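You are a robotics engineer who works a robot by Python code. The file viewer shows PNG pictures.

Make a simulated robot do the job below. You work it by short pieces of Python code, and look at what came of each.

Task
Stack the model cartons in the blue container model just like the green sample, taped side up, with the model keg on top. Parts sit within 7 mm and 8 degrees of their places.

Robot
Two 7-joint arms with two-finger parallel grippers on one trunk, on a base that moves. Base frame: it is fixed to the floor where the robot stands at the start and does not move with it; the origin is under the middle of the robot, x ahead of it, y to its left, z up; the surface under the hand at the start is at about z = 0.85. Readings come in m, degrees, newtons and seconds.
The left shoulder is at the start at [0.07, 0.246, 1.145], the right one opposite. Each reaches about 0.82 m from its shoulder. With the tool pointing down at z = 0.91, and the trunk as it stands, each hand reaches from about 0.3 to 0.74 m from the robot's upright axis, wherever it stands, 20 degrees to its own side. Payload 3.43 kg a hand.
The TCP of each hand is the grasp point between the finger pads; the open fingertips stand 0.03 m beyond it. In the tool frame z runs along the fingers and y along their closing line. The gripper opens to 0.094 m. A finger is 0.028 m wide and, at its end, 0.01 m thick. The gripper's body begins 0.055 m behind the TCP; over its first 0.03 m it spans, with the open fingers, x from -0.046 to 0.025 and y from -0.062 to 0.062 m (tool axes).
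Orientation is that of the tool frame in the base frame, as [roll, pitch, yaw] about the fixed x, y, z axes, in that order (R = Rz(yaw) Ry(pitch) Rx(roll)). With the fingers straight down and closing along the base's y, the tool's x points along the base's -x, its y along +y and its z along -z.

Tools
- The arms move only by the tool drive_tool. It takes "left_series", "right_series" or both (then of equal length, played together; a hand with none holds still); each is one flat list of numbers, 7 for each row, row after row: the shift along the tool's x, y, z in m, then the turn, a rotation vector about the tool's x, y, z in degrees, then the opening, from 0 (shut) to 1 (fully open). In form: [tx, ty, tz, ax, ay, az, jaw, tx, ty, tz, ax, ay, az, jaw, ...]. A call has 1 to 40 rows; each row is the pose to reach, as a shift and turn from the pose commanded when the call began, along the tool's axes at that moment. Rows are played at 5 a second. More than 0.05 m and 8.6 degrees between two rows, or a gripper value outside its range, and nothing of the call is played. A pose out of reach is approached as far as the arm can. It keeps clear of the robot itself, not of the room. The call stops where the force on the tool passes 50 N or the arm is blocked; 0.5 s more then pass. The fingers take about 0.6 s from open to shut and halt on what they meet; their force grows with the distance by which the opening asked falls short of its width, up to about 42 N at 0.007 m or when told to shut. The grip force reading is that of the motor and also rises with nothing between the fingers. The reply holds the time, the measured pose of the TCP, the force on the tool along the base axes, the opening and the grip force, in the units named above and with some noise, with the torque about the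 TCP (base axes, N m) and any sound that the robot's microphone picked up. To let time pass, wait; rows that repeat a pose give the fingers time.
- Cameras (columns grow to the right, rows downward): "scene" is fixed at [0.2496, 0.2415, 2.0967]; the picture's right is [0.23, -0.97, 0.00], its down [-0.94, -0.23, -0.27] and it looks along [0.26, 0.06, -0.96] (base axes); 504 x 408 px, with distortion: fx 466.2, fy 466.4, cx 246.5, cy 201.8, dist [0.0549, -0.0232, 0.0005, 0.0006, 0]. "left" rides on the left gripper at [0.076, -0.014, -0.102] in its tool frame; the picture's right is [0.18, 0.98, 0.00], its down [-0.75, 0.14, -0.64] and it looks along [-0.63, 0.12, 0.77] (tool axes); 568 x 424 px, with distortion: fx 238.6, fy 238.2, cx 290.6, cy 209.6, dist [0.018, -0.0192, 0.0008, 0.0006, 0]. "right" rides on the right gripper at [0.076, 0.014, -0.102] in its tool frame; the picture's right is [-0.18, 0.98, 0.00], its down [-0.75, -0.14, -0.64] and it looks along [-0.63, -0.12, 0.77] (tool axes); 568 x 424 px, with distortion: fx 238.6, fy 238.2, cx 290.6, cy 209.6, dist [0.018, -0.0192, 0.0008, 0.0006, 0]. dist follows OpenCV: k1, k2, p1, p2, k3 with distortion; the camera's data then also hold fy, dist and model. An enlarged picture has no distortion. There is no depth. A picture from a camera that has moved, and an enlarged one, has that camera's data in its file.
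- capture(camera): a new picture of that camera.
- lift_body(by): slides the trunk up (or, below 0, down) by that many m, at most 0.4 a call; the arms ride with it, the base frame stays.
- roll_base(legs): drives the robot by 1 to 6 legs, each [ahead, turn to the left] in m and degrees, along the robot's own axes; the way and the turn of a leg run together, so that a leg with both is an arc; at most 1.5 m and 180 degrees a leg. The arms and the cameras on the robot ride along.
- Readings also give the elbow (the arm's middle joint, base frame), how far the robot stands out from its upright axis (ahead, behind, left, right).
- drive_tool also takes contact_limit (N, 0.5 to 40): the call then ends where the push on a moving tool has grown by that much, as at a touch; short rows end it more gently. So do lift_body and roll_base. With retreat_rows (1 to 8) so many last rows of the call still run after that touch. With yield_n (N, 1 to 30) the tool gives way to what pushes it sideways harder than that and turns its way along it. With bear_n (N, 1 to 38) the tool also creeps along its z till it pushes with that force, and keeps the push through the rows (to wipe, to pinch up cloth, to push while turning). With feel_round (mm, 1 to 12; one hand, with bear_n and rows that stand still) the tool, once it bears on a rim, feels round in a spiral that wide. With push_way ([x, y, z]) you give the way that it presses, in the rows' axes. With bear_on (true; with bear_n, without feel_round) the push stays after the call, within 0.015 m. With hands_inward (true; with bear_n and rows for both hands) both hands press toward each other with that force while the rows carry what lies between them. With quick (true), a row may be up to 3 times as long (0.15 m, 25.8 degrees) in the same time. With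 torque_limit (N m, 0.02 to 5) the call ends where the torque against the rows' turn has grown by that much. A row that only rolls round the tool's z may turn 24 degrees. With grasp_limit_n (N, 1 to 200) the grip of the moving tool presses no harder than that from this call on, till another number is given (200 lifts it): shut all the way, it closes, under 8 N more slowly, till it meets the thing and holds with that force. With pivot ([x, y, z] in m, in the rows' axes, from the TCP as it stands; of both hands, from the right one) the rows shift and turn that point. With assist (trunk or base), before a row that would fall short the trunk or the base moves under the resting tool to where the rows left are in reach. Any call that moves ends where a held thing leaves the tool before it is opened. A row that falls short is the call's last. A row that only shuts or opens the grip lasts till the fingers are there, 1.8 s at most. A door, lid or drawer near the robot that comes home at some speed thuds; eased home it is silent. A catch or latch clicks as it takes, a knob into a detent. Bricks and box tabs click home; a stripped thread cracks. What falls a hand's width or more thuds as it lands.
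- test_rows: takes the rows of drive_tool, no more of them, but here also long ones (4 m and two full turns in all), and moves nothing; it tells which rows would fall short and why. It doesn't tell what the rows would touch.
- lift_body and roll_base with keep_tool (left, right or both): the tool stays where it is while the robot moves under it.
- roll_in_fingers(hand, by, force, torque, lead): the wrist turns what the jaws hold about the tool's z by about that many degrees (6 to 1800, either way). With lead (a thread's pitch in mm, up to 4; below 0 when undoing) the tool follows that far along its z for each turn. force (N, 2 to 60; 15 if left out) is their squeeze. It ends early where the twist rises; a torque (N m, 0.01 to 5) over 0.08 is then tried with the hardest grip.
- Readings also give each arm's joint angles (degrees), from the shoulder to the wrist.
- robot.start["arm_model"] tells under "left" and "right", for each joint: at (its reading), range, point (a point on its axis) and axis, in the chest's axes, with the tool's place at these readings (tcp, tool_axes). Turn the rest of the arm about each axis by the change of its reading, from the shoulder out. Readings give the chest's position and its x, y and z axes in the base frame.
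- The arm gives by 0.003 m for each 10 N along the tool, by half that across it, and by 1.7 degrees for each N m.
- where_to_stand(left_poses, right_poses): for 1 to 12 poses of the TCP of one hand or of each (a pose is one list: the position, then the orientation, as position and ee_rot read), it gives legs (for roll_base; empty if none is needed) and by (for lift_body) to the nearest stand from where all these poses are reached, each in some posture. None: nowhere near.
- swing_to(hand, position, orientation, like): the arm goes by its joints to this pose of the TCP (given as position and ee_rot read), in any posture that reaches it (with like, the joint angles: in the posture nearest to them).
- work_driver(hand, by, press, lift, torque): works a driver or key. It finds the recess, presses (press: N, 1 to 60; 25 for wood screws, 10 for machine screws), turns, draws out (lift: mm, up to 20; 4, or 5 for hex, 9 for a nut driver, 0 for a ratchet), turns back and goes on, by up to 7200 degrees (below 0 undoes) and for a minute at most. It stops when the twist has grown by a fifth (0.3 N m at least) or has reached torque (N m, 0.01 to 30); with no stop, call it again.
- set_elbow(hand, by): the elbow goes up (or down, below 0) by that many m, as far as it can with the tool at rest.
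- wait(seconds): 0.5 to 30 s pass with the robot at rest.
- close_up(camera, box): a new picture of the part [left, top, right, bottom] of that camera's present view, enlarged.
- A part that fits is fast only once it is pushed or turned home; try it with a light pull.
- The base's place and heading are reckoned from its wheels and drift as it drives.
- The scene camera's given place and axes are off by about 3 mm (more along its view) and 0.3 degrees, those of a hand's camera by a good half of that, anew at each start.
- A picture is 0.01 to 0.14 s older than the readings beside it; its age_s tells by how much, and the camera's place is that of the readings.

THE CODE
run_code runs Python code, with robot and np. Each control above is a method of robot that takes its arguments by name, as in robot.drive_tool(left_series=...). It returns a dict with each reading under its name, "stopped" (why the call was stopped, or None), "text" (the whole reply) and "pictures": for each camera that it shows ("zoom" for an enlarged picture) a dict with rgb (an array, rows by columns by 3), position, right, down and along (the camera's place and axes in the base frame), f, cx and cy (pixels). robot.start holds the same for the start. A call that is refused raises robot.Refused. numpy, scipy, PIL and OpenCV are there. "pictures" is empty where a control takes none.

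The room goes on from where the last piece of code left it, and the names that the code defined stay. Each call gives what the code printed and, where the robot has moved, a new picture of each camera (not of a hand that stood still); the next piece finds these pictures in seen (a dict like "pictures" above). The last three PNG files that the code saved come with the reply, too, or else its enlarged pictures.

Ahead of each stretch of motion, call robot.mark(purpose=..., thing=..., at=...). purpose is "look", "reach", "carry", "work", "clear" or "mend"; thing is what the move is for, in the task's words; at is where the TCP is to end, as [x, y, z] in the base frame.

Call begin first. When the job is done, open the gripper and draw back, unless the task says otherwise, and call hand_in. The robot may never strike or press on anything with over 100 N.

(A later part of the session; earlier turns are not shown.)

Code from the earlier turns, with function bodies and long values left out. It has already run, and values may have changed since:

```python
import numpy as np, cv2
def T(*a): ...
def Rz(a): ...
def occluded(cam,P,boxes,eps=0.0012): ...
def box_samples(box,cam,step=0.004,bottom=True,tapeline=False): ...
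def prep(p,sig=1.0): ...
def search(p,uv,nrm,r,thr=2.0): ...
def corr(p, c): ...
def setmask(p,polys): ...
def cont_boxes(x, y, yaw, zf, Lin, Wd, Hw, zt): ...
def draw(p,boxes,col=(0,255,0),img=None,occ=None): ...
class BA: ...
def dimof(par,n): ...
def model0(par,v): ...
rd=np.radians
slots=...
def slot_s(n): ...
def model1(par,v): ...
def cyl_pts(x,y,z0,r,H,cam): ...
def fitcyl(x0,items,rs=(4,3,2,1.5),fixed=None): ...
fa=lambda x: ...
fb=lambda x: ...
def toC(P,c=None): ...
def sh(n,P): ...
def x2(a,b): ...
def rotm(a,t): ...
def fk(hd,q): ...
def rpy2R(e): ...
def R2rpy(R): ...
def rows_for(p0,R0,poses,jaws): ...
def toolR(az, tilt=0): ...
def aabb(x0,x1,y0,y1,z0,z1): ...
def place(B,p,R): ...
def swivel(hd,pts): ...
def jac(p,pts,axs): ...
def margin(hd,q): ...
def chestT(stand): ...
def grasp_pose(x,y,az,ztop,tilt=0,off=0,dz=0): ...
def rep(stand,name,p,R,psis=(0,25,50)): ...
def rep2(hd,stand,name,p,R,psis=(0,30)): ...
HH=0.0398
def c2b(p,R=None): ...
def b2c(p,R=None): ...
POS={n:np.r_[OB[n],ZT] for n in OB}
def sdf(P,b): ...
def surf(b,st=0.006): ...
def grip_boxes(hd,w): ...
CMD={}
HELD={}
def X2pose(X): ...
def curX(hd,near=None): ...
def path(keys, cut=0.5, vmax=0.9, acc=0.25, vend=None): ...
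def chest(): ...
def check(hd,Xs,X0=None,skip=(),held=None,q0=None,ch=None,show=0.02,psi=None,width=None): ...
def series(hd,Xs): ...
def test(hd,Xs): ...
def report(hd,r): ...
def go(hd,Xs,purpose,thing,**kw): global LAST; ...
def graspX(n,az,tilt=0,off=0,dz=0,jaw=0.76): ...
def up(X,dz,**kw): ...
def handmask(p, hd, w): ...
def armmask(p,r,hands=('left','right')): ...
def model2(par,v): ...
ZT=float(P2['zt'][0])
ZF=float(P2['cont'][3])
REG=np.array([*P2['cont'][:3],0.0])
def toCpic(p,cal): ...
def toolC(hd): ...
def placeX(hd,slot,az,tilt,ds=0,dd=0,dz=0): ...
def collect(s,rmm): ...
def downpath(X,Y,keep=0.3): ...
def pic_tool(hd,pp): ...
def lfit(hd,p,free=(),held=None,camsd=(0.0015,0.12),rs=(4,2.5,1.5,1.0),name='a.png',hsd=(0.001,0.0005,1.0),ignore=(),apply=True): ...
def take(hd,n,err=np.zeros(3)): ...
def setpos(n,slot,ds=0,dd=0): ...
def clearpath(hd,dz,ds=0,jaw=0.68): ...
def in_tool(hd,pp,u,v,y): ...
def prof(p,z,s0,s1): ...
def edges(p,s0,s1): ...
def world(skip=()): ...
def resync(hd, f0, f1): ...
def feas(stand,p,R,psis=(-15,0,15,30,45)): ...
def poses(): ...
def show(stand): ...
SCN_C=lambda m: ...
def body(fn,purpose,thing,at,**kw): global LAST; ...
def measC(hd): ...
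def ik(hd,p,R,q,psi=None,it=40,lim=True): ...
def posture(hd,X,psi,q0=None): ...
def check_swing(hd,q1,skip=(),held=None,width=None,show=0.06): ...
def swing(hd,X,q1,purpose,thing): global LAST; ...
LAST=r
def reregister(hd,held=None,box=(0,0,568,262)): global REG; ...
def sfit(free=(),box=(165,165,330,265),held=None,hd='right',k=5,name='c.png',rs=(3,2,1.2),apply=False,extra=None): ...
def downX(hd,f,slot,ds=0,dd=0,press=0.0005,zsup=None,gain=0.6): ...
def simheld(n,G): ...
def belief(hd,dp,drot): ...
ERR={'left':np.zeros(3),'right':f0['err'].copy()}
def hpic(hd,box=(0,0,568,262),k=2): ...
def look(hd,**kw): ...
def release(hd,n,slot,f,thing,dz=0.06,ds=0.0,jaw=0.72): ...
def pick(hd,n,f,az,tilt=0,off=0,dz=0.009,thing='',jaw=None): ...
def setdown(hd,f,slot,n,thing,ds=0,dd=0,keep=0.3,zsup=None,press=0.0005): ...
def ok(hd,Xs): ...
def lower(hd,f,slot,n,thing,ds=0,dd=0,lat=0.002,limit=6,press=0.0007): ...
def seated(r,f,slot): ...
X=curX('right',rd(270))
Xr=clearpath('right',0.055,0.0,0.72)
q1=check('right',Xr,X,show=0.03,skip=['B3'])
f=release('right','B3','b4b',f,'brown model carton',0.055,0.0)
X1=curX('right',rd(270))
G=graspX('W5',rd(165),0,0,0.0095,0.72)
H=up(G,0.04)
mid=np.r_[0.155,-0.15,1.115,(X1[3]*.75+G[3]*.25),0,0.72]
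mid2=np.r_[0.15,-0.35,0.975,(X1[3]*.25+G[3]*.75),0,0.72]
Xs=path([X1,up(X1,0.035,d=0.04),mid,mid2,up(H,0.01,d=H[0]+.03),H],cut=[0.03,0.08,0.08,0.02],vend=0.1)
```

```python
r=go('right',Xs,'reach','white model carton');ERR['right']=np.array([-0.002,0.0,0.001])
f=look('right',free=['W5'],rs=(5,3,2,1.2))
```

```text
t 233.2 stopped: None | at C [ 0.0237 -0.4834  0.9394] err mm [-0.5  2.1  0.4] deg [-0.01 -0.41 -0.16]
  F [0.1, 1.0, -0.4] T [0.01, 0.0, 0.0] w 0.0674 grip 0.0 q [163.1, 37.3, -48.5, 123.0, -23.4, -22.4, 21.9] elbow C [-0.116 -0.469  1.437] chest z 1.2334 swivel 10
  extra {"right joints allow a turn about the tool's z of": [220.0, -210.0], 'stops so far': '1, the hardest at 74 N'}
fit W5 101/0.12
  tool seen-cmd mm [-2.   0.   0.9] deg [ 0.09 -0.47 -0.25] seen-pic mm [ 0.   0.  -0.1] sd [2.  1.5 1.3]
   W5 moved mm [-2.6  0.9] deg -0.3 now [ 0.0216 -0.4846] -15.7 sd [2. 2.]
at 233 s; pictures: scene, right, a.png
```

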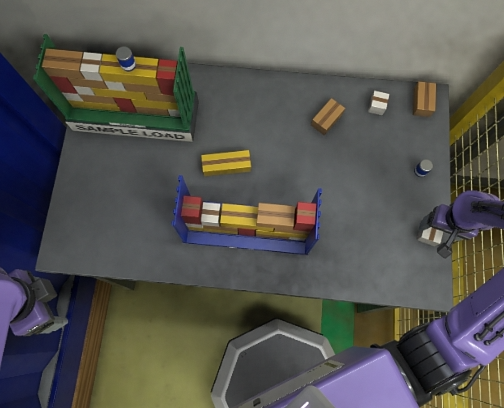

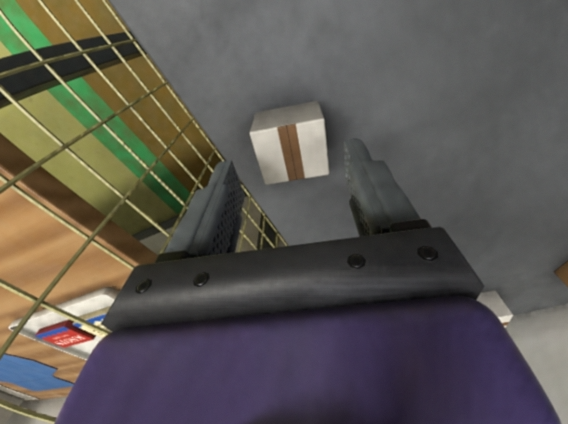

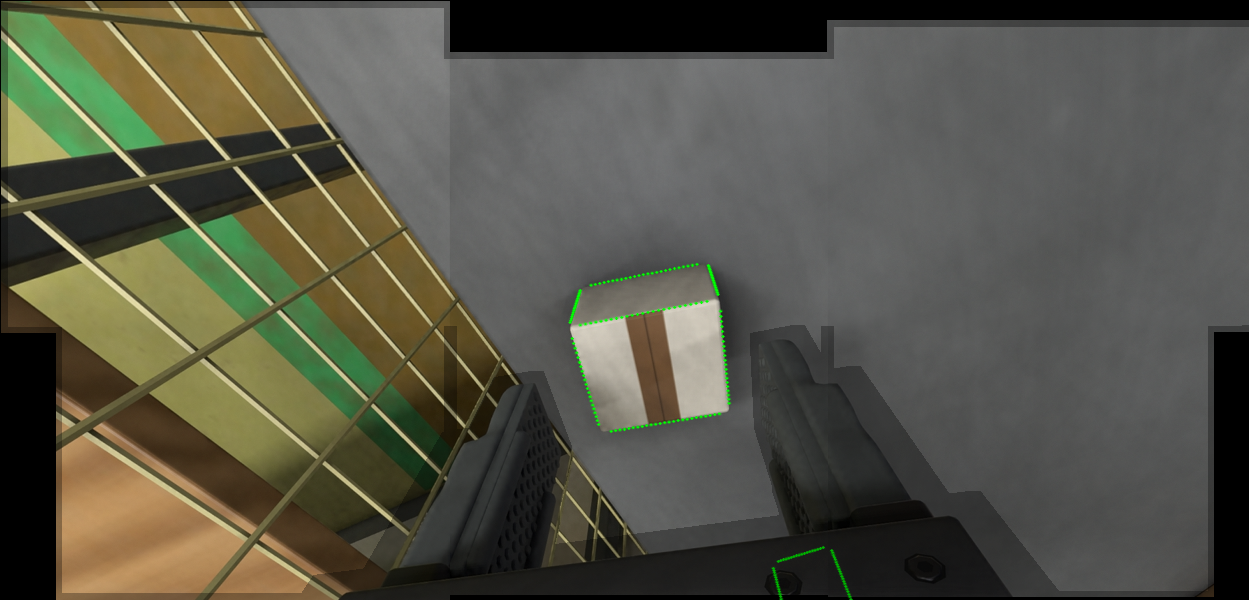

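```python
f=pick('right','W5',f,rd(165),0,0.0,0.0095,'white model carton')
hb=HELD['right'];X0=curX('right',rd(165));PL=placeX('right','w4',rd(270),0);Hv=up(PL,0.011,s=PL[1]+0.007)
Xc=path([X0,up(X0,0.05,d=X0[0]+.01),np.r_[0.15,-0.35,0.985,rd(190),0,0],np.r_[0.16,-0.1,1.10,rd(245),0,0],up(Hv,0.055,s=Hv[1]+0.015),Hv],cut=[0.03,0.08,0.08,0.04],vend=0.1)
check('right',Xc,X0,held=hb,width=.05,show=0.06);ok('right',Xc)
print(hb,PL)
```

```text
t 237.1 stopped: None | at C [ 0.023  -0.4838  0.8984] err mm [-0.5  0.8  0.3] deg [ 0.08 -0.44 -0.33]
  F [-0.5, 0.0, -0.6] T [-0.04, 0.03, -0.04] w 0.0491 grip 20.4 q [154.2, 42.0, -44.6, 119.8, -25.4, -16.2, 21.8] elbow C [-0.088 -0.47   1.406] chest z 1.2334 swivel 8
  extra {'left_mean force': [-0.15, -0.01, -0.01], 'right_mean force': [-0.09, -0.03, 0.1], "right joints allow a turn about the tool's z of": [230.0, -220.0], 'stops so far': '1, the hardest at 74 N'}
fit held 64/0.07
  tool seen-cmd mm [-2.   0.   0.9] deg [-0.01 -0.4  -0.39] seen-pic mm [ 0. -0.  0.] sd [2. 2. 2.]
   held delta mm [0.  0.5 0.2] deg [0.07 0.2  0.01] | centre [ 0.0216 -0.485 ] underside 0.8499 yaw 163.89 up [-0.58  0.13]
 rows 25 ik err 0.0000 joint margins [  8  30 101  24 139  92 148] end q [136   7  32  98 -19 -59   1]
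  close: held/table -0.8@0, held/B3 9.2@24, held/Y2 10.9@24, tip/B3 16.8@24, tip/table 18.4@0, fin/B3 25.4@24, tip/Y2 30.1@24, held/W4 43.2@24, fin/table 48.4@0, held/R3 50.7@24, held/B4 50.8@24, held/Y1 51.5@24, fin/wr 54.8@12, held/B5 55.7@24, tip/W4 57.7@24, tip/wr 59.9@12
(array([ 0.    , -0.0005,  0.0292]), array([[ 1.    , -0.0002,  0.0036],
       [-0.0002, -1.    ,  0.0012],
       [ 0.0036, -0.0012, -1.    ]]), array([0.0215, 0.025 , 0.0199])) [-0.0005  0.      1.0301  4.7124  0.      0.    ]
at 237 s; pictures: scene, right, b.png
```

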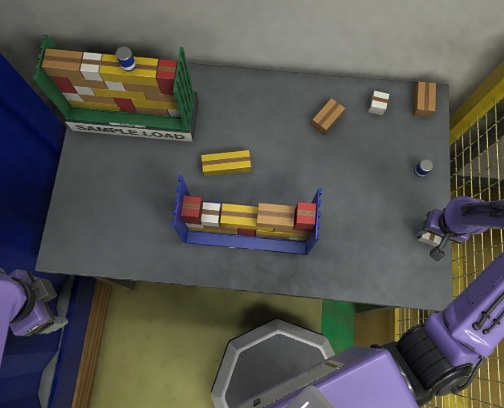

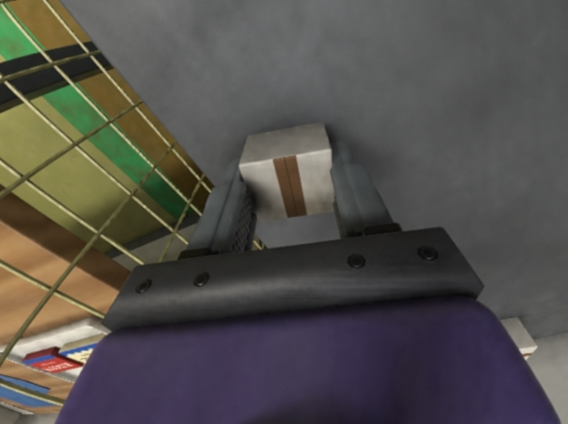

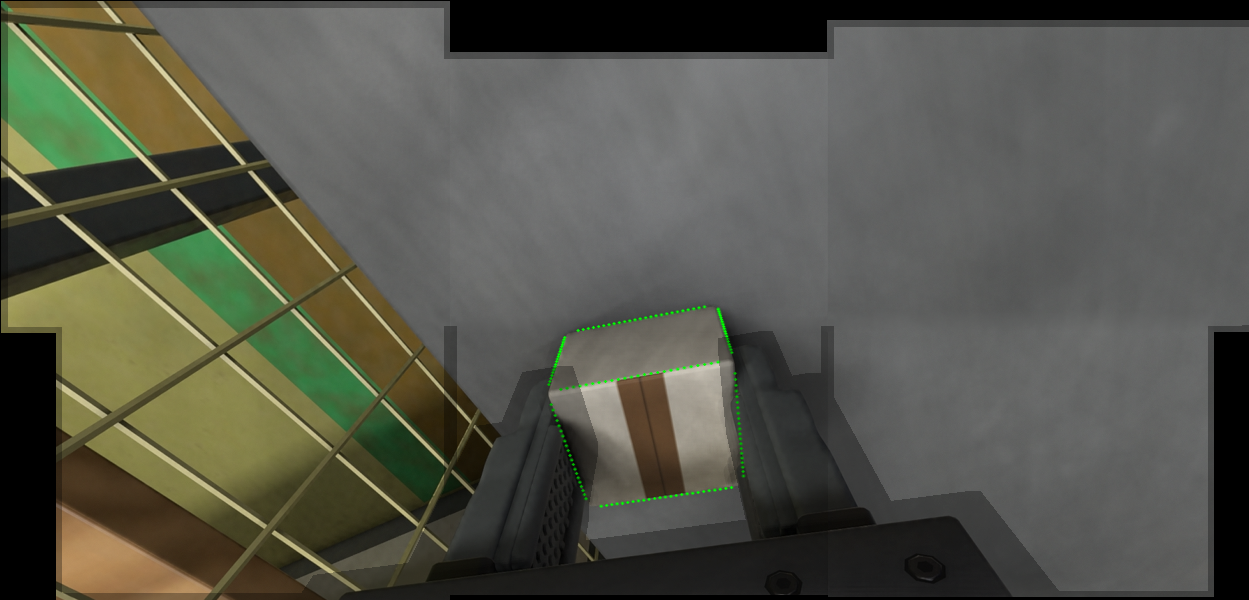

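```python
r=go('right',Xc,'carry','white model carton');ERR['right']=np.array([-0.0013,0.0012,-0.0007])
f=look('right',held='W5',rs=(3,2,1.5,1));sp=sfit(['B3'],held=f['box'])
```

```text
t 242.4 stopped: None | at C [-0.0013  0.0105  1.0395] err mm [-0.8  3.5 -1.6] deg [-0.   -0.2  -0.07]
  F [-0.5, -0.3, -1.2] T [0.01, 0.03, -0.03] w 0.0488 grip 20.5 q [136.2, 6.2, 31.8, 97.8, -18.6, -58.7, 0.7] elbow C [-0.092 -0.247  1.424] chest z 1.2331 swivel 26
  extra {"right joints allow a turn about the tool's z of": [110.0, -240.0], 'stops so far': '1, the hardest at 74 N'}
fit wl 5/0.47 fl 25/0.12 W4 14/0.29 B3 53/0.05 Y4 89/0.23 held 47/0.08
  tool seen-cmd mm [-2.   2.5 -1.2] deg [ 0.01 -0.27  0.  ] seen-pic mm [-0.7  1.3 -0.5] sd [0.2 0.3 0.3]
   held delta mm [ 0.1 -0.3  0. ] deg [0.14 0.1  0.  ] | centre [-0.0021  0.0095] underside 0.9908 yaw -89.98 up [-0.47 -0.32]
scene fit wl 103/0.30 wr 51/0.26 fl 9/0.52 W1 4/0.47 W3 19/0.20 W4 57/0.07 R1 13/0.41 R2 72/0.14 R3 13/0.62 B3 48/0.15 B4 41/0.22 B5 22/0.33 B6 10/0.18 Y1 62/0.25 Y2 40/0.25 Y3 15/0.34 Y4 31/0.60
   B3 moved mm [ 0.3 -0.5] deg -0.3 now [-0.0005 -0.0682] sd [0.2 0.3]
   held off by mm [0. 0.] deg 0.00 sd [5. 5.]
at 242 s; pictures: scene, right, a.png, c.png
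```

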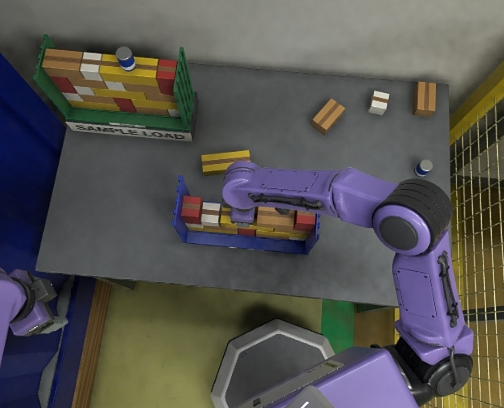

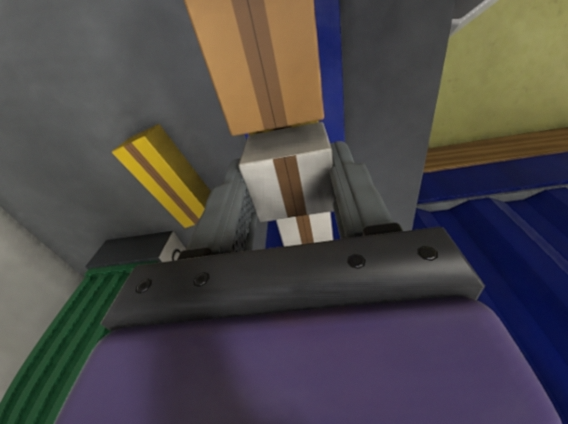

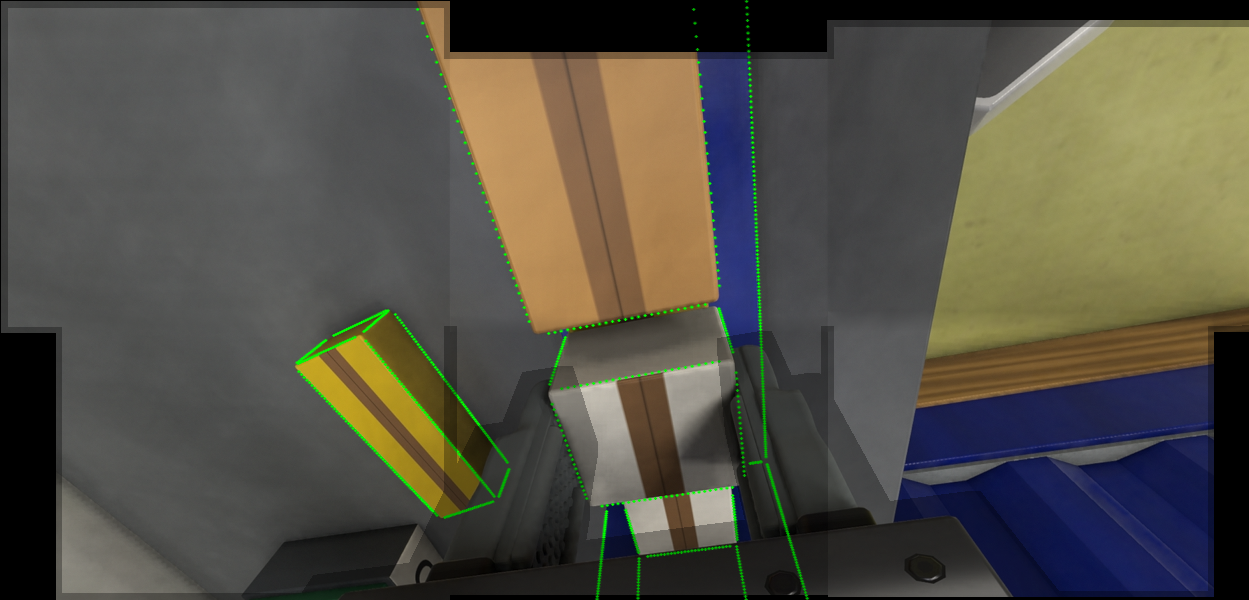

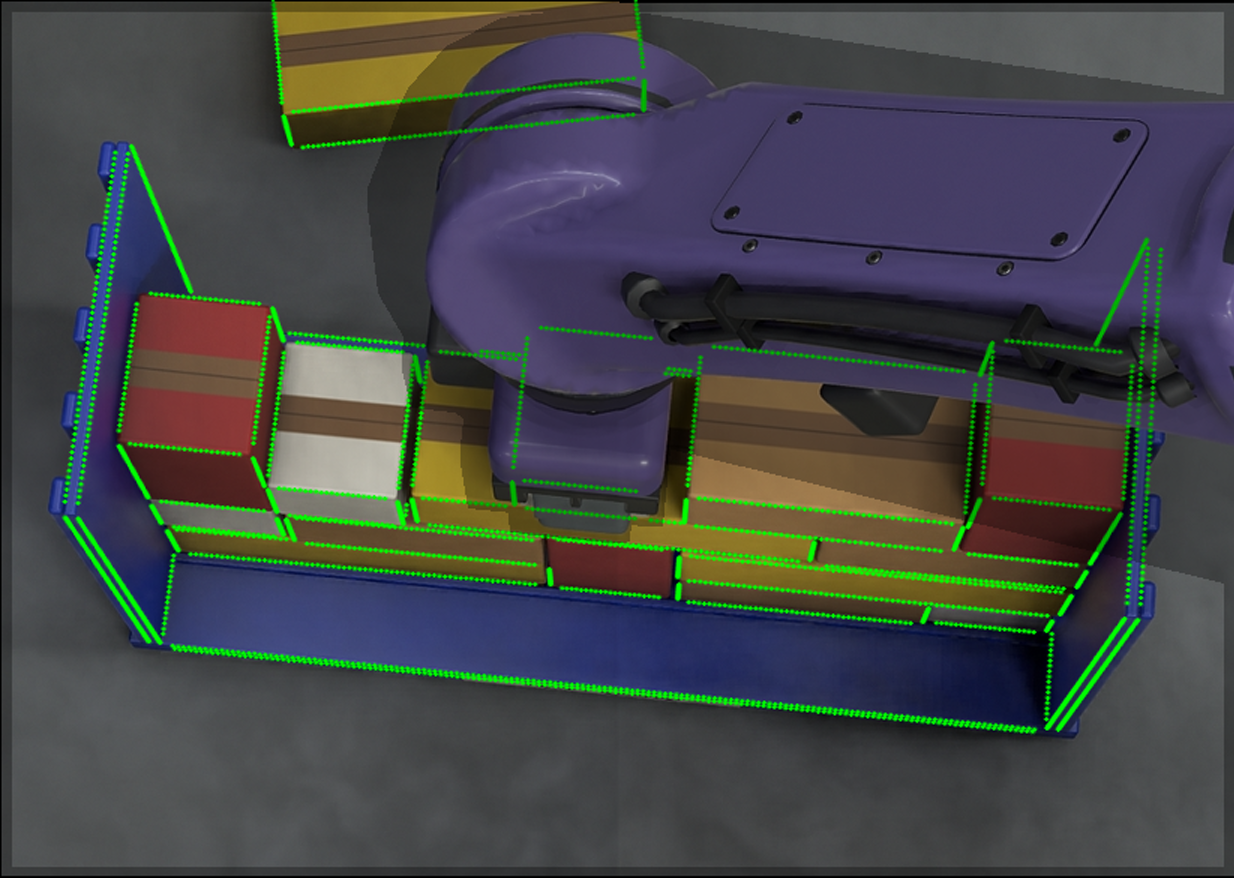

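```python
r,f=setdown('right',f,'w4','W5','white model carton',ds=-0.0009,dd=-0.0002,press=0.0009)
seated(r,f,'w4')
print('seated')
```

```text
shift mm [  1.9 -10.3 -10.7] turn [-0.01 -0.19]
t 244.2 stopped: None | at C [0.0019 0.0001 1.0312] err mm [0.5 3.4 0.8] deg [-0.21 -0.3  -0.06]
  F [0.3, 0.5, -0.8] T [0.0, 0.01, -0.01] w 0.0488 grip 20.1 q [136.0, 6.6, 30.6, 99.2, -19.9, -57.0, 0.2] elbow C [-0.09  -0.25   1.422] chest z 1.2332 swivel 25
  extra {'left_mean force': [0.36, -0.36, 0.31], 'right_mean force': [-0.07, -0.46, -0.2], "right joints allow a turn about the tool's z of": [110.0, -210.0], 'stops so far': '1, the hardest at 74 N'}
fit wl 6/0.38 fl 25/0.13 W4 18/0.30 B3 55/0.04 Y2 20/0.18 Y4 82/0.28 held 29/0.06
  tool seen-cmd mm [-1.9  2.1 -0.1] deg [-0.09 -0.34  0.07] seen-pic mm [ 0.1 -0.4  1.1] sd [0.2 0.4 0.4]
   held delta mm [0.  0.  0.1] deg [-0.01  0.33 -0.03] | centre [-0.0001 -0.0014] underside 0.9813 yaw -89.95 up [-0.54 -0.35]
seated
at 244 s; pictures: scene, right, a.png
```

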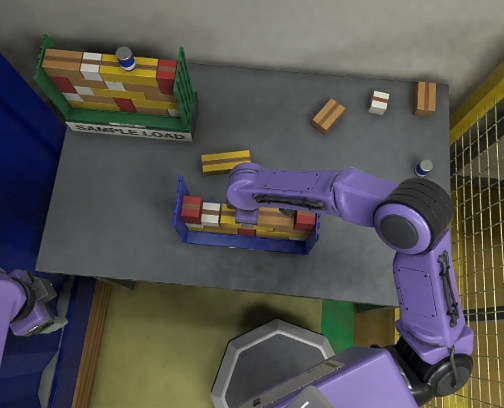

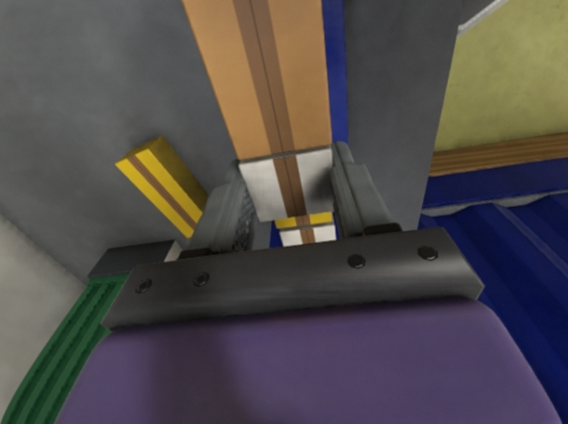

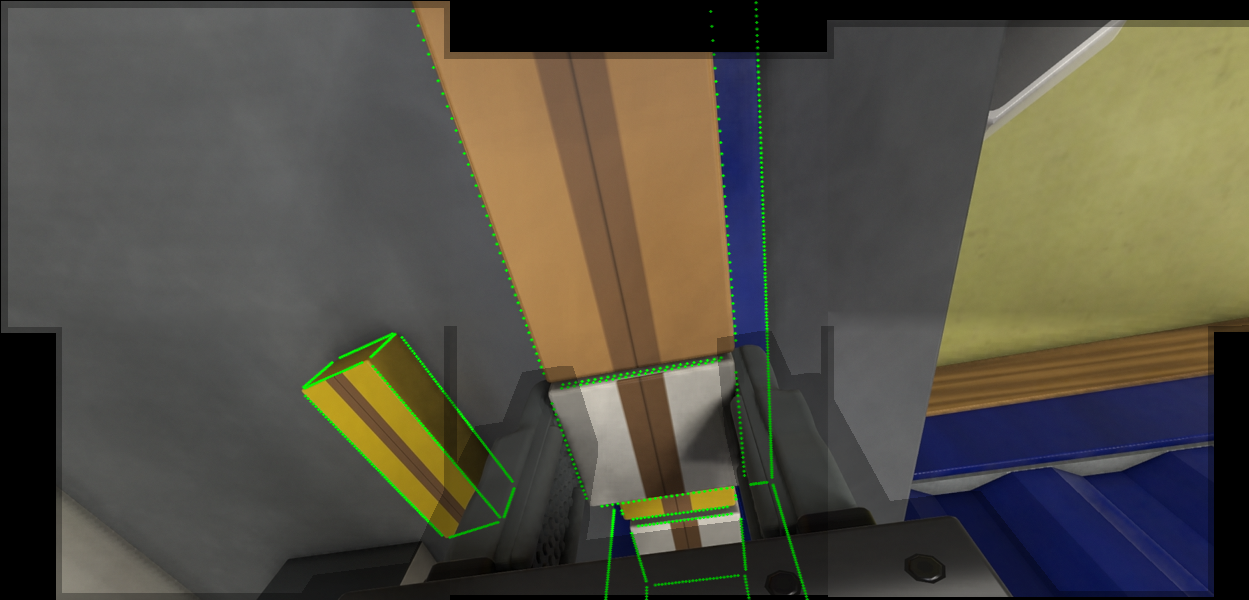

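```python
f=release('right','W5','w4',f,'white model carton',0.055,0.0)
print({k:v for k,v in LAST.items() if k not in('pictures','text')})
print('left elbow C',b2c(np.array(LAST['left_elbow'])) if 'left_elbow' in LAST else None)
```

```text
t 246.3 stopped: None | at C [-0.0009 -0.0009  1.0875] err mm [-2.3  2.4  2.1] deg [-0.21 -0.3  -0.06]
  F [-0.1, -0.3, 0.8] T [-0.02, 0.02, -0.01] w 0.0681 grip 0.1 q [141.6, 9.6, 33.2, 99.1, -15.7, -65.6, 1.7] elbow C [-0.098 -0.274  1.443] chest z 1.2335 swivel 27
  extra {"right joints allow a turn about the tool's z of": [120.0, -240.0], 'stops so far': '1, the hardest at 74 N'}
fit wl 43/0.14 fl 38/0.20 W4 36/0.22 W5 60/0.19 R2 6/0.50 B1 4/0.05 B3 60/0.09 Y2 28/0.12 Y4 73/0.27
  tool seen-cmd mm [-2.8  0.8  0.3] deg [-0.25 -0.37  0.15] seen-pic mm [-0.9 -1.3  0.3] sd [0.2 0.4 0.3]
   W5 moved mm [-0.3 -0.5] deg 0.1 now [-0.0003 -0.0018] 90.1 sd [0.2 0.3]
{'stopped': None, 'time_s': 246.3, 'left_position': [0.216, 0.6015, 1.2382], 'left_ee_rot': [-180.0, 0.6, 136.6], 'left_force': [-0.3, 0.3, -0.1], 'left_ft_torque': [-0.01, 0.01, -0.01], 'left_width': 0.067, 'left_finger_force': 0.1, 'left_joint angles': [169.2, 50.9, 23.9, 104.7, -16.1, -107.0, -22.0], 'left_elbow': [-0.1068, 0.5074, 1.4166], 'right_position': [0.5233, 0.2998, 1.0875], 'right_ee_rot': [-179.7, -0.4, -81.9], 'right_force': [-0.1, -0.3, 0.8], 'right_ft_torque': [-0.02, 0.02, -0.01], 'right_width': 0.0681, 'right_finger_force': 0.1, 'right_joint angles': [141.6, 9.6, 33.2, 99.1, -15.7, -65.6, 1.7], 'right_elbow': [0.4655, 0.0157, 1.4434], "right joints allow a turn about the tool's z of": [120.0, -240.0], 'trunk travel left (down, up)': [-0.814, 0.026], 'robot x, y, heading': [0.0802, 0.0646, 39.2], 'stands out': [0.552, 0.272, 0.543, 0.345], 'chest position': [0.0805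, 0.0647, 1.2335], 'chest axes': [[0.7776, 0.6288, -0.0001], [-0.6288, 0.7776, -0.0001], [0.0, 0.0002, 1.0]], 'stops so far': '1, the hardest at 74 N'}
left elbow C [-0.5951  0.2942  1.4166]
at 246 s; pictures: scene, right, b.png
```

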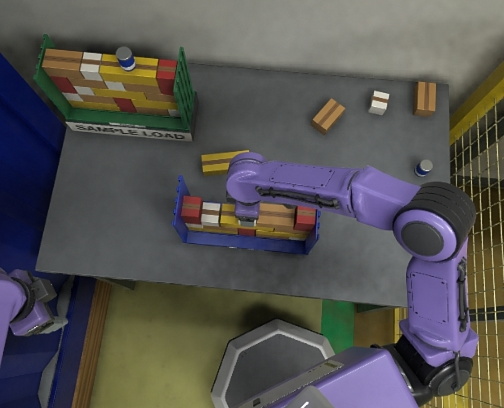

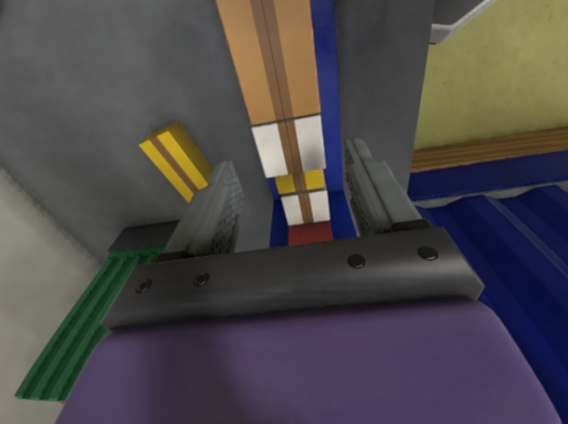

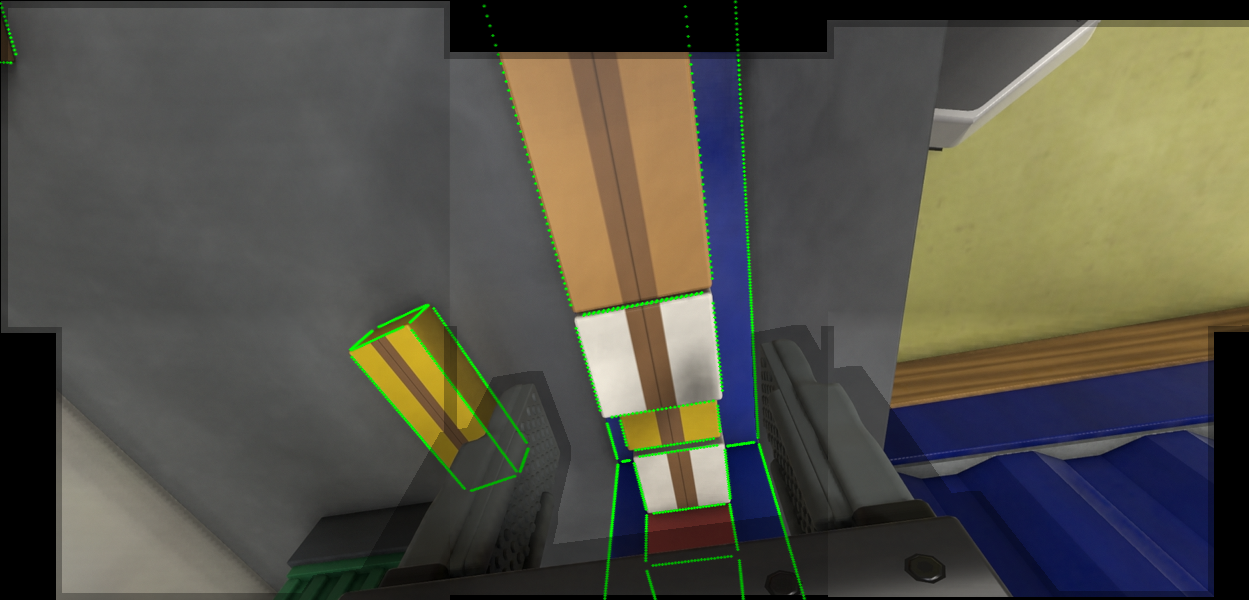

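```python
def simall(ahead,verbose=0.03,tB2=22):
    global POS
    keep={k:v.copy() for k,v in POS.items()}
    c,Rc=chest();ch=(c+Rc[:,0]*ahead,Rc);u=Rz(REG[2]).T@Rc[:,0]*ahead
    X=curX('right',rd(270));X[:2]+=u[:2];q=np.array(LAST['right_joint angles'])
    try:
        for n,slot,az,tilt in(('B1','b4a',325,0),('B2','b5',178,tB2),('Y4','y5',282,0),('W2','w5',261,0),('K',None,270,0)):
            if n=='K': G=np.r_[POS['K'][:2],ZT+0.05+0.002,rd(az),0,0.62]
            else: G=graspX(n,rd(az),rd(tilt),0,0.0095,0.72)
            H=up(G,0.04);mid=(X+H)/2;mid[:3]=[max(0.14,mid[0]),X[1]*.6+H[1]*.4,X[2]+0.01]
            Xs=path([X,up(X,0.02,d=X[0]+.03),mid,up(H,0.04),H,G],cut=[0.03,0.1,0.03,0.01])
            print(n,'reach');q=check('right',Xs,X,q0=q,ch=ch,show=verbose,skip=[n])
            HELD['sim']=hb=simheld(n,G)
            if n=='K': PL=np.r_[0,-0.045,G[2]-ZT+ZF+5*HH,rd(270),0,0]
            else: PL=placeX('sim',slot,rd(270),rd(tilt))
            POS[n][:2]=5;mid=G*.35+PL*.65;mid[:3]=[0.15,PL[1]*.7+G[1]*.3,PL[2]+0.07]
            Xc=path([G,up(G,0.1),mid,up(PL,0.06),PL,up(PL,0.055)],cut=[0.06,0.08,0.04,0.001])
            print(n,'carry');q=check('right',Xc,G,q0=q,ch=ch,held=None,width=.05,show=verbose)
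            if slot: POS[n]=np.r_[0,slot_s(slot),np.pi/2,ZF+slots[slot][3]*HH]
            X=up(PL,0.055,jaw=0.72)
    finally:
        for k in keep: POS[k]=keep[k]
for a in(0.11,0.14):
    print('==== ahead',a);simall(a,0.018)
```

```text
==== ahead 0.11
B1 reach
 rows 16 ik err 0.0000 joint margins [ 28  33 111  45 125  87  80] end q [104  45  36  64 -39 -66 -92]
  close: 
B1 carry
 rows 19 ik err 0.0000 joint margins [ 22  24 107  33 125  87  80] end q [148   5  40 110 -15 -60  11]
  close: 
B2 reach
 rows 22 ik err 0.0000 joint margins [  8  28 107  28 134 101 158] end q [109  59   8  52 -19 -36   3]
  close: tip/table 16.2@21
B2 carry
 rows 25 ik err 0.0185 joint margins [  0   0 121  21  94 113 112] end q [167 -11  26 116  38 -37 -43]
  close: tip/table 16.2@0
Y4 reach
 rows 13 ik err 0.0000 joint margins [  3   6 121  28 126 105 122] end q [115 -17   1  73  22 -48 -50]
  close: 
Y4 carry
 rows 16 ik err 0.0000 joint margins [  0   6 120  12 134 100 122] end q [170  14  27 130  -7 -59  -3]
  close: 
W2 reach
 rows 19 ik err 0.0000 joint margins [  0  37 120  14 142  89 114] end q [ 96  44  20  37  -8 -71 -58]
  close: 
W2 carry
 rows 22 ik err 0.0000 joint margins [ 11  24 111  29 143  89 114] end q [159   4  36 113  -3 -62   2]
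  close: tip/Y4 9.0@18, tip/B2 9.5@18, fin/Y4 13.7@18, fin/B2 13.7@18
K reach
 rows 20 ik err 0.0000 joint margins [  0   1 104  22  73   4 137] end q [ 170  146   41   97  -91 -141  -35]
  close: 
K carry
 rows 21 ik err 0.0000 joint margins [  0   1  91  14  73  13 137] end q [147  43  56 127 -25 -92  35]
  close: upper/fence 10.6@7
==== ahead 0.14
B1 reach
 rows 16 ik err 0.0000 joint margins [ 28  33 114  45 120  89  83] end q [109  50  32  74 -44 -63 -89]
  close: 
B1 carry
 rows 19 ik err 0.0000 joint margins [ 19  24 105  27 120  88  83] end q [151   6  42 116 -16 -57  14]
  close: 
B2 reach
 rows 22 ik err 0.0000 joint margins [  2  29 105  22 131 103 157] end q [120  64   2  60 -28 -33   6]
  close: tip/table 16.2@21
B2 carry
 rows 25 ik err 0.0409 joint margins [  0   0 113  15  91 113 108] end q [166   0  34 122  12 -31 -23]
  close: tip/table 16.2@0
Y4 reach
 rows 13 ik err 0.0000 joint margins [  4  15 113  22 152 110 136] end q [118  -8  13  82  -2 -42 -36]
  close: 
Y4 carry
 rows 16 ik err 0.0000 joint margins [  0  15 115   7 144 103 136] end q [170  23  32 135 -15 -61   9]
  close: 
W2 reach
 rows 19 ik err 0.0000 joint margins [  0  46 115   9 128  86 119] end q [105  53  23  52 -24 -67 -53]
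  close: 
W2 carry
 rows 22 ik err 0.0000 joint margins [ 10  31 104  23 129  88 119] end q [156  12  43 119 -13 -64  15]
  close: tip/Y4 9.0@18, tip/B2 9.5@18, fin/Y4 13.7@18, fin/B2 13.7@18
K reach
 rows 20 ik err 0.0323 joint margins [  0   0  98  16  91   0 144] end q [ 170  147   46  100  -73 -164  -18]
  close: 
K carry
 rows 21 ik err 0.0323 joint margins [  0   0  83   8  91   0 128] end q [142  49  64 132 -26 -97  44]
  close:
at 246 s; pictures: none, as the robot has not moved
```

```python
import itertools,time
def standch(a,th,dz=0):
    c,Rc=chest();t=rd(th)
    loc=np.array([a,0,0]) if abs(t)<1e-6 else np.array([a/t*np.sin(t),a/t*(1-np.cos(t)),0])
    return (c+Rc@loc+[0,0,dz],Rc@Rz(t))
def ridex(ch):
    c,Rc=chest();pb,Rb=CMD['right'];M=ch[1]@Rc.T;p=b2c(ch[0]+M@(pb-c));X=curX('right',rd(270));X[:3]=p;X[3]+=np.arctan2(M[1,0],M[0,0]);return X
def qsim(Xs,q,ch,hd='right'):
    c,Rc=ch;mm=np.full(7,999.);em=0;smin=9
    for X in Xs:
        pb,Rb=c2b(*X2pose(X));q,e=ik(hd,Rc.T@(pb-c),Rc.T@Rb,q,None,it=10);em=max(em,e);mm=np.minimum(mm,margin(hd,q))
        smin=min(smin,b2c(c+Rc@fk(hd,q)[2][3])[1])
    return q,mm,em,smin
def legs(n,slot,az,tilt,X,azp=270):
    if n=='K': G=np.r_[grasp_pose(*POS['K'][:2],rd(az),ZT+0.05,rd(tilt),0,0.004)[0],rd(az),rd(tilt),0.62]
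    else: G=graspX(n,rd(az),rd(tilt),0,0.0095,0.72)
    H=up(G,0.04);mid=(X+H)/2;mid[:3]=[max(0.14,mid[0]),X[1]*.6+H[1]*.4,X[2]-0.01]
    Xs=path([X,up(X,0.005,d=X[0]+.04),mid,up(H,0.04),H,G],cut=[0.03,0.1,0.03,0.01])
    if n=='K': PL=np.r_[grasp_pose(0,-0.045,rd(azp),ZF+5*HH+0.05,rd(tilt),0,0.004)[0],rd(azp),rd(tilt),0]
    else: simheld(n,G);PL=placeX('sim',slot,rd(azp),rd(tilt))
    mid=G*.35+PL*.65;mid[:3]=[0.15,PL[1]*.7+G[1]*.3,PL[2]+0.055]
    E=up(PL,0.04,jaw=0.72)
    Xc=np.vstack([path([G,up(G,0.1),mid,up(PL,0.05),PL],cut=[0.06,0.08,0.04]),E])
    return Xs,Xc,E
def runseq(seq,ch,verbose=True):
    X=ridex(ch);q=np.array(LAST['right_joint angles']);out=[]
    for it in seq:
        Xs,Xc,E=legs(*it[:4],X,*it[4:]);q,m1,e1,s1=qsim(Xs,q,ch);qg=q.copy();q,m2,e2,s2=qsim(Xc,q,ch);X=E
        m=np.minimum(m1,m2);out.append((m.min(),max(e1,e2),min(s1,s2)))
        if verbose: print('  ',it,'marg',m.round().astype(int),'e %.3f'%max(e1,e2),'elbow s %.2f'%min(s1,s2),'qg',qg.round().astype(int),'qe',q.round().astype(int))
    return out
t0=time.time()
for a,th in((0.11,0),(0.14,-10),(0.165,-20),(0.09,8)):
    ch=standch(a,th);print('==',a,th,'axis',b2c(ch[0])[:2],'shoulder',b2c(ch[0]+ch[1]@np.array([0.07,-0.246,0]))[:2])
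    runseq([('B2','b4a',358,-22),('B1','b5',325,-8),('Y4','y5',282,-12),('W2','w5',261,-8),('K',None,270,-15)],ch)
print(time.time()-t0)
```

```text
== 0.11 0 axis [-0.3781 -0.1143] shoulder [-0.192  -0.2898]
   ('B2', 'b4a', 358, -22) marg [ 11  15 105  30  84  74   7] e 0.000 elbow s -0.51 qg [ 102   68   31   52  -44  -42 -165] qe [137  -6  42  92  -5 -90  23]
   ('B1', 'b5', 325, -8) marg [ 29  17 101  45 109  73  91] e 0.000 elbow s -0.37 qg [105  46  37  72 -55 -63 -81] qe [140  -2  46  92  -8 -81  19]
   ('Y4', 'y5', 282, -12) marg [ 14  21 102  20 135  75 153] e 0.000 elbow s -0.28 qg [104   0  32  64 -29 -72  -9] qe [156  17  37 123 -15 -75  17]
   ('W2', 'w5', 261, -8) marg [ 14  28 104  22 130  81 124] e 0.000 elbow s -0.39 qg [ 93  43  29  35 -22 -77 -48] qe [147   7  43 108 -12 -75  18]
   ('K', None, 270, -15) marg [  0  25 104  23 101  81 128] e 0.000 elbow s -0.47 qg [156  58 -30 101 -63 -50 -39] qe [169   4  30 119   5 -80   3]
== 0.14 -10 axis [-0.3467 -0.1098] shoulder [-0.1939 -0.315 ]
   ('B2', 'b4a', 358, -22) marg [29  2 99 33 89 72 15] e 0.000 elbow s -0.51 qg [  97   58   42   54  -52  -44 -157] qe [137 -18  48  86  -1 -92  21]
   ('B1', 'b5', 325, -8) marg [ 29   5  95  50 111  71  92] e 0.000 elbow s -0.37 qg [102  33  40  69 -53 -64 -80] qe [141 -14  52  85  -3 -82  17]
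   ('Y4', 'y5', 282, -12) marg [ 15   8  96  25 140  73 155] e 0.000 elbow s -0.27 qg [101 -15  33  55 -24 -75 -10] qe [155   6  45 118 -10 -74  13]
   ('W2', 'w5', 261, -8) marg [ 16  16  97  27 135  82 126] e 0.000 elbow s -0.38 qg [ 92  30  29  33 -21 -78 -46] qe [147  -4  50 102  -7 -75  14]
   ('K', None, 270, -15) marg [  4  19  98  25  94  76 140] e 0.000 elbow s -0.52 qg [143  61  -6 102 -70 -61 -30] qe [161   3  45 114   1 -84  10]
== 0.165 -20 axis [-0.3191 -0.1124] shoulder [-0.2043 -0.3409]
   ('B2', 'b4a', 358, -22) marg [29  0 82 38 93 57 19] e 0.000 elbow s -0.52 qg [  93   46   49   53  -57  -46 -153] qe [ 122  -21   65   77  -13 -107   37]
   ('B1', 'b5', 325, -8) marg [ 46   2  74  57  94  55 100] e 0.000 elbow s -0.41 qg [ 85  26  72  62 -70 -81 -72] qe [124 -18  72  76 -20 -98  33]
   ('Y4', 'y5', 282, -12) marg [ 38   0  75  31 121  57 138] e 0.000 elbow s -0.31 qg [ 87 -23  55  39 -43 -92  -4] qe [132   8  68 112 -24 -92  34]
   ('W2', 'w5', 261, -8) marg [ 38  17  76  16 119  65 130] e 0.000 elbow s -0.44 qg [ 81  16  61  18 -43 -90 -42] qe [128  -5  71  95 -23 -92  34]
   ('K', None, 270, -15) marg [ 31  18  76  29  88  55 139] e 0.000 elbow s -0.59 qg [111  68  41 101 -76 -82 -21] qe [139   7  68 108 -13 -99  33]
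== 0.09 8 axis [-0.3987 -0.1193] shoulder [-0.1901 -0.2672]
   ('B2', 'b4a', 358, -22) marg [ 0 34 99 27 74 50  0] e 0.000 elbow s -0.50 qg [ 109   75   21   49  -36  -42 -172] qe [129  13  48  98 -18 -98  38]
   ('B1', 'b5', 325, -8) marg [38 37 94 41 99 63 94] e 0.000 elbow s -0.39 qg [101  63  49  74 -65 -70 -78] qe [132  17  53  98 -23 -90  35]
   ('Y4', 'y5', 282, -12) marg [ 23  40  94  16 117  64 134] e 0.000 elbow s -0.31 qg [ 99  20  46  70 -47 -80   1] qe [147  41  43 127 -28 -93  38]
   ('W2', 'w5', 261, -8) marg [ 19  49  99  18 114  55 124] e 0.000 elbow s -0.43 qg [ 91  56  39  35 -32 -79 -48] qe [140  27  48 113 -26 -86  34]
   ('K', None, 270, -15) marg [  0   0  68  19  59   0 104] e 0.000 elbow s -0.52 qg [ 163  147   46  100 -105 -140  -34] qe [ 119   52   79  123  -16 -132   68]
3.1045989990234375
at 246 s; pictures: none, as the robot has not moved
```

```python
for a,th in((0.11,0),(0.12,-3),(0.125,-5)):
    ch=standch(a,th);print('==',a,th,'axis',b2c(ch[0])[:2],'shoulder',b2c(ch[0]+ch[1]@np.array([0.07,-0.246,0]))[:2])
    for tb in(-15,-18):
        runseq([('B2','b4a',358,tb)],ch)
    runseq([('B2','b4a',358,-18),('B1','b5',325,-5),('Y4','y5',282,-12),('W2','w5',261,-8),('K',None,190,-18,240)],ch)
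    runseq([('B1','b4a',325,0),('B2','b5',358,-18),('Y4','y5',282,-12),('W2','w5',261,-8),('K',None,210,-18,240)],ch)
```

```text
== 0.11 0 axis [-0.3781 -0.1143] shoulder [-0.192  -0.2898]
   ('B2', 'b4a', 358, -15) marg [ 17  19 105  31  96  81   4] e 0.000 elbow s -0.50 qg [  93   62   38   39  -32  -56 -168] qe [139  -2  42  98 -10 -80  20]
   ('B2', 'b4a', 358, -18) marg [ 15  17 105  30  91  80   5] e 0.000 elbow s -0.50 qg [  97   65   35   45  -37  -50 -167] qe [138  -4  42  96  -8 -84  21]
   ('B2', 'b4a', 358, -18) marg [ 15  17 105  30  91  80   5] e 0.000 elbow s -0.50 qg [  97   65   35   45  -37  -50 -167] qe [138  -4  42  96  -8 -84  21]
   ('B1', 'b5', 325, -5) marg [ 28  19 101  44 114  78  87] e 0.000 elbow s -0.37 qg [104  47  38  69 -50 -65 -85] qe [141   0  46  95 -10 -76  18]
   ('Y4', 'y5', 282, -12) marg [ 13  23 102  20 135  78 155] e 0.000 elbow s -0.28 qg [104   0  32  64 -29 -72  -9] qe [157  16  37 123 -15 -75  16]
   ('W2', 'w5', 261, -8) marg [ 14  28 104  22 130  81 124] e 0.000 elbow s -0.38 qg [ 93  42  28  35 -21 -77 -48] qe [148   7  43 108 -12 -75  18]
   ('K', None, 190, -18, 240) marg [  4  30 105  27 138  70 137] e 0.000 elbow s -0.46 qg [142  62 -18  81 -26 -71  17] qe [162  10  31 115   8 -88  35]
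   ('B1', 'b4a', 325, 0) marg [ 24  25 107  33 125  87  80] e 0.000 elbow s -0.37 qg [104  45  35  64 -39 -66 -92] qe [146   5  40 110 -18 -57  12]
   ('B2', 'b5', 358, -18) marg [ 13   9 107  34  94  71   5] e 0.000 elbow s -0.50 qg [  98   65   34   45  -36  -49 -167] qe [140 -12  40  83   5 -93  18]
   ('Y4', 'y5', 282, -12) marg [ 10  11 107  20 142  68 154] e 0.000 elbow s -0.26 qg [106  -4  26  64 -22 -69 -13] qe [160  11  33 123  -9 -71   9]
   ('W2', 'w5', 261, -8) marg [ 10  24 108  22 136  84 122] e 0.000 elbow s -0.37 qg [ 94  41  22  35 -16 -76 -50] qe [151   3  39 108  -7 -72  12]
   ('K', None, 210, -18, 240) marg [  4  25 108  27 136  73 144] e 0.000 elbow s -0.44 qg [140  56 -20  85 -28 -65   0] qe [165   4  27 115  14 -86  28]
== 0.12 -3 axis [-0.3679 -0.1119] shoulder [-0.1913 -0.2969]
   ('B2', 'b4a', 358, -15) marg [ 23  15 103  31  97  84   7] e 0.000 elbow s -0.50 qg [  93   60   41   41  -36  -56 -165] qe [139  -6  44  97  -9 -80  20]
   ('B2', 'b4a', 358, -18) marg [ 22  13 103  31  93  79   8] e 0.000 elbow s -0.50 qg [  96   63   38   47  -41  -50 -164] qe [138  -7  44  94  -7 -84  21]
   ('B2', 'b4a', 358, -18) marg [ 22  13 103  31  93  79   8] e 0.000 elbow s -0.50 qg [  96   63   38   47  -41  -50 -164] qe [138  -7  44  94  -7 -84  21]
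   ('B1', 'b5', 325, -5) marg [ 29  16 100  45 114  78  88] e 0.000 elbow s -0.37 qg [103  43  39  69 -50 -65 -84] qe [141  -4  47  93  -8 -76  17]
   ('Y4', 'y5', 282, -12) marg [ 14  18 100  21 137  78 155] e 0.000 elbow s -0.28 qg [103  -5  32  62 -27 -73  -9] qe [156  13  39 122 -13 -74  15]
   ('W2', 'w5', 261, -8) marg [ 14  24 102  23 132  82 124] e 0.000 elbow s -0.38 qg [ 93  39  28  36 -22 -77 -48] qe [147   4  45 107 -10 -75  17]
   ('K', None, 190, -18, 240) marg [  7  27 102  28 142  70 138] e 0.000 elbow s -0.46 qg [136  57 -14  82 -22 -69  15] qe [161   7  33 114   9 -88  34]
   ('B1', 'b4a', 325, 0) marg [ 25  22 105  35 125  88  81] e 0.000 elbow s -0.37 qg [102  41  37  64 -39 -66 -91] qe [145   2  42 109 -17 -58  11]
   ('B2', 'b5', 358, -18) marg [ 20   6 105  34  95  70   7] e 0.000 elbow s -0.50 qg [  97   62   37   47  -39  -50 -165] qe [140 -16  42  81   6 -94  18]
   ('Y4', 'y5', 282, -12) marg [ 10   7 105  21 143  68 154] e 0.000 elbow s -0.26 qg [105  -8  27  62 -21 -70 -13] qe [160   8  36 122  -8 -71   9]
   ('W2', 'w5', 261, -8) marg [ 11  20 105  23 137  84 123] e 0.000 elbow s -0.37 qg [ 94  37  23  36 -16 -75 -49] qe [151   0  42 107  -5 -72  11]
   ('K', None, 210, -18, 240) marg [  4  23 106  28 138  73 145] e 0.000 elbow s -0.44 qg [135  52 -17  86 -26 -63  -2] qe [165   1  30 114  15 -86  27]
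== 0.125 -5 axis [-0.3625 -0.1114] shoulder [-0.1925 -0.3025]
   ('B2', 'b4a', 358, -15) marg [ 26  13 102  32  99  83   8] e 0.000 elbow s -0.50 qg [  92   58   43   41  -38  -56 -164] qe [139  -8  45  95  -8 -81  19]
   ('B2', 'b4a', 358, -18) marg [ 25  11 102  32  94  79   9] e 0.000 elbow s -0.50 qg [  95   61   40   47  -42  -50 -163] qe [138 -10  45  93  -6 -85  20]
   ('B2', 'b4a', 358, -18) marg [ 25  11 102  32  94  79   9] e 0.000 elbow s -0.50 qg [  95   61   40   47  -42  -50 -163] qe [138 -10  45  93  -6 -85  20]
   ('B1', 'b5', 325, -5) marg [ 29  13  98  47 114  78  88] e 0.000 elbow s -0.37 qg [102  40  40  68 -50 -65 -84] qe [141  -6  49  92  -7 -77  17]
   ('Y4', 'y5', 282, -12) marg [ 15  15  99  22 138  77 156] e 0.000 elbow s -0.27 qg [103  -8  32  59 -26 -73 -10] qe [155  11  41 121 -12 -74  14]
   ('W2', 'w5', 261, -8) marg [ 15  22 101  24 133  82 125] e 0.000 elbow s -0.38 qg [ 93  36  29  35 -21 -77 -47] qe [147   1  46 105  -9 -75  16]
   ('K', None, 190, -18, 240) marg [  8  25 101  30 144  71 139] e 0.000 elbow s -0.46 qg [133  54 -12  82 -20 -68  14] qe [161   5  35 112  11 -88  33]
   ('B1', 'b4a', 325, 0) marg [ 25  19 103  36 125  88  81] e 0.000 elbow s -0.37 qg [101  39  39  63 -39 -67 -91] qe [145  -1  44 108 -16 -58  11]
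   ('B2', 'b5', 358, -18) marg [ 23   3 104  35  96  69   9] e 0.000 elbow s -0.50 qg [  96   60   39   47  -41  -50 -163] qe [140 -18  43  79   7 -95  18]
   ('Y4', 'y5', 282, -12) marg [ 11   5 104  22 144  67 154] e 0.000 elbow s -0.26 qg [104 -10  27  59 -20 -71 -13] qe [159   6  38 121  -7 -71   8]
   ('W2', 'w5', 261, -8) marg [ 11  18 104  24 138  84 123] e 0.000 elbow s -0.37 qg [ 94  35  23  35 -16 -76 -49] qe [151  -2  43 105  -4 -72  10]
   ('K', None, 210, -18, 240) marg [  5  21 104  30 140  73 145] e 0.000 elbow s -0.44 qg [133  49 -15  86 -24 -62  -2] qe [164   0  32 112  16 -86  27]
at 246 s; pictures: none, as the robot has not moved
```

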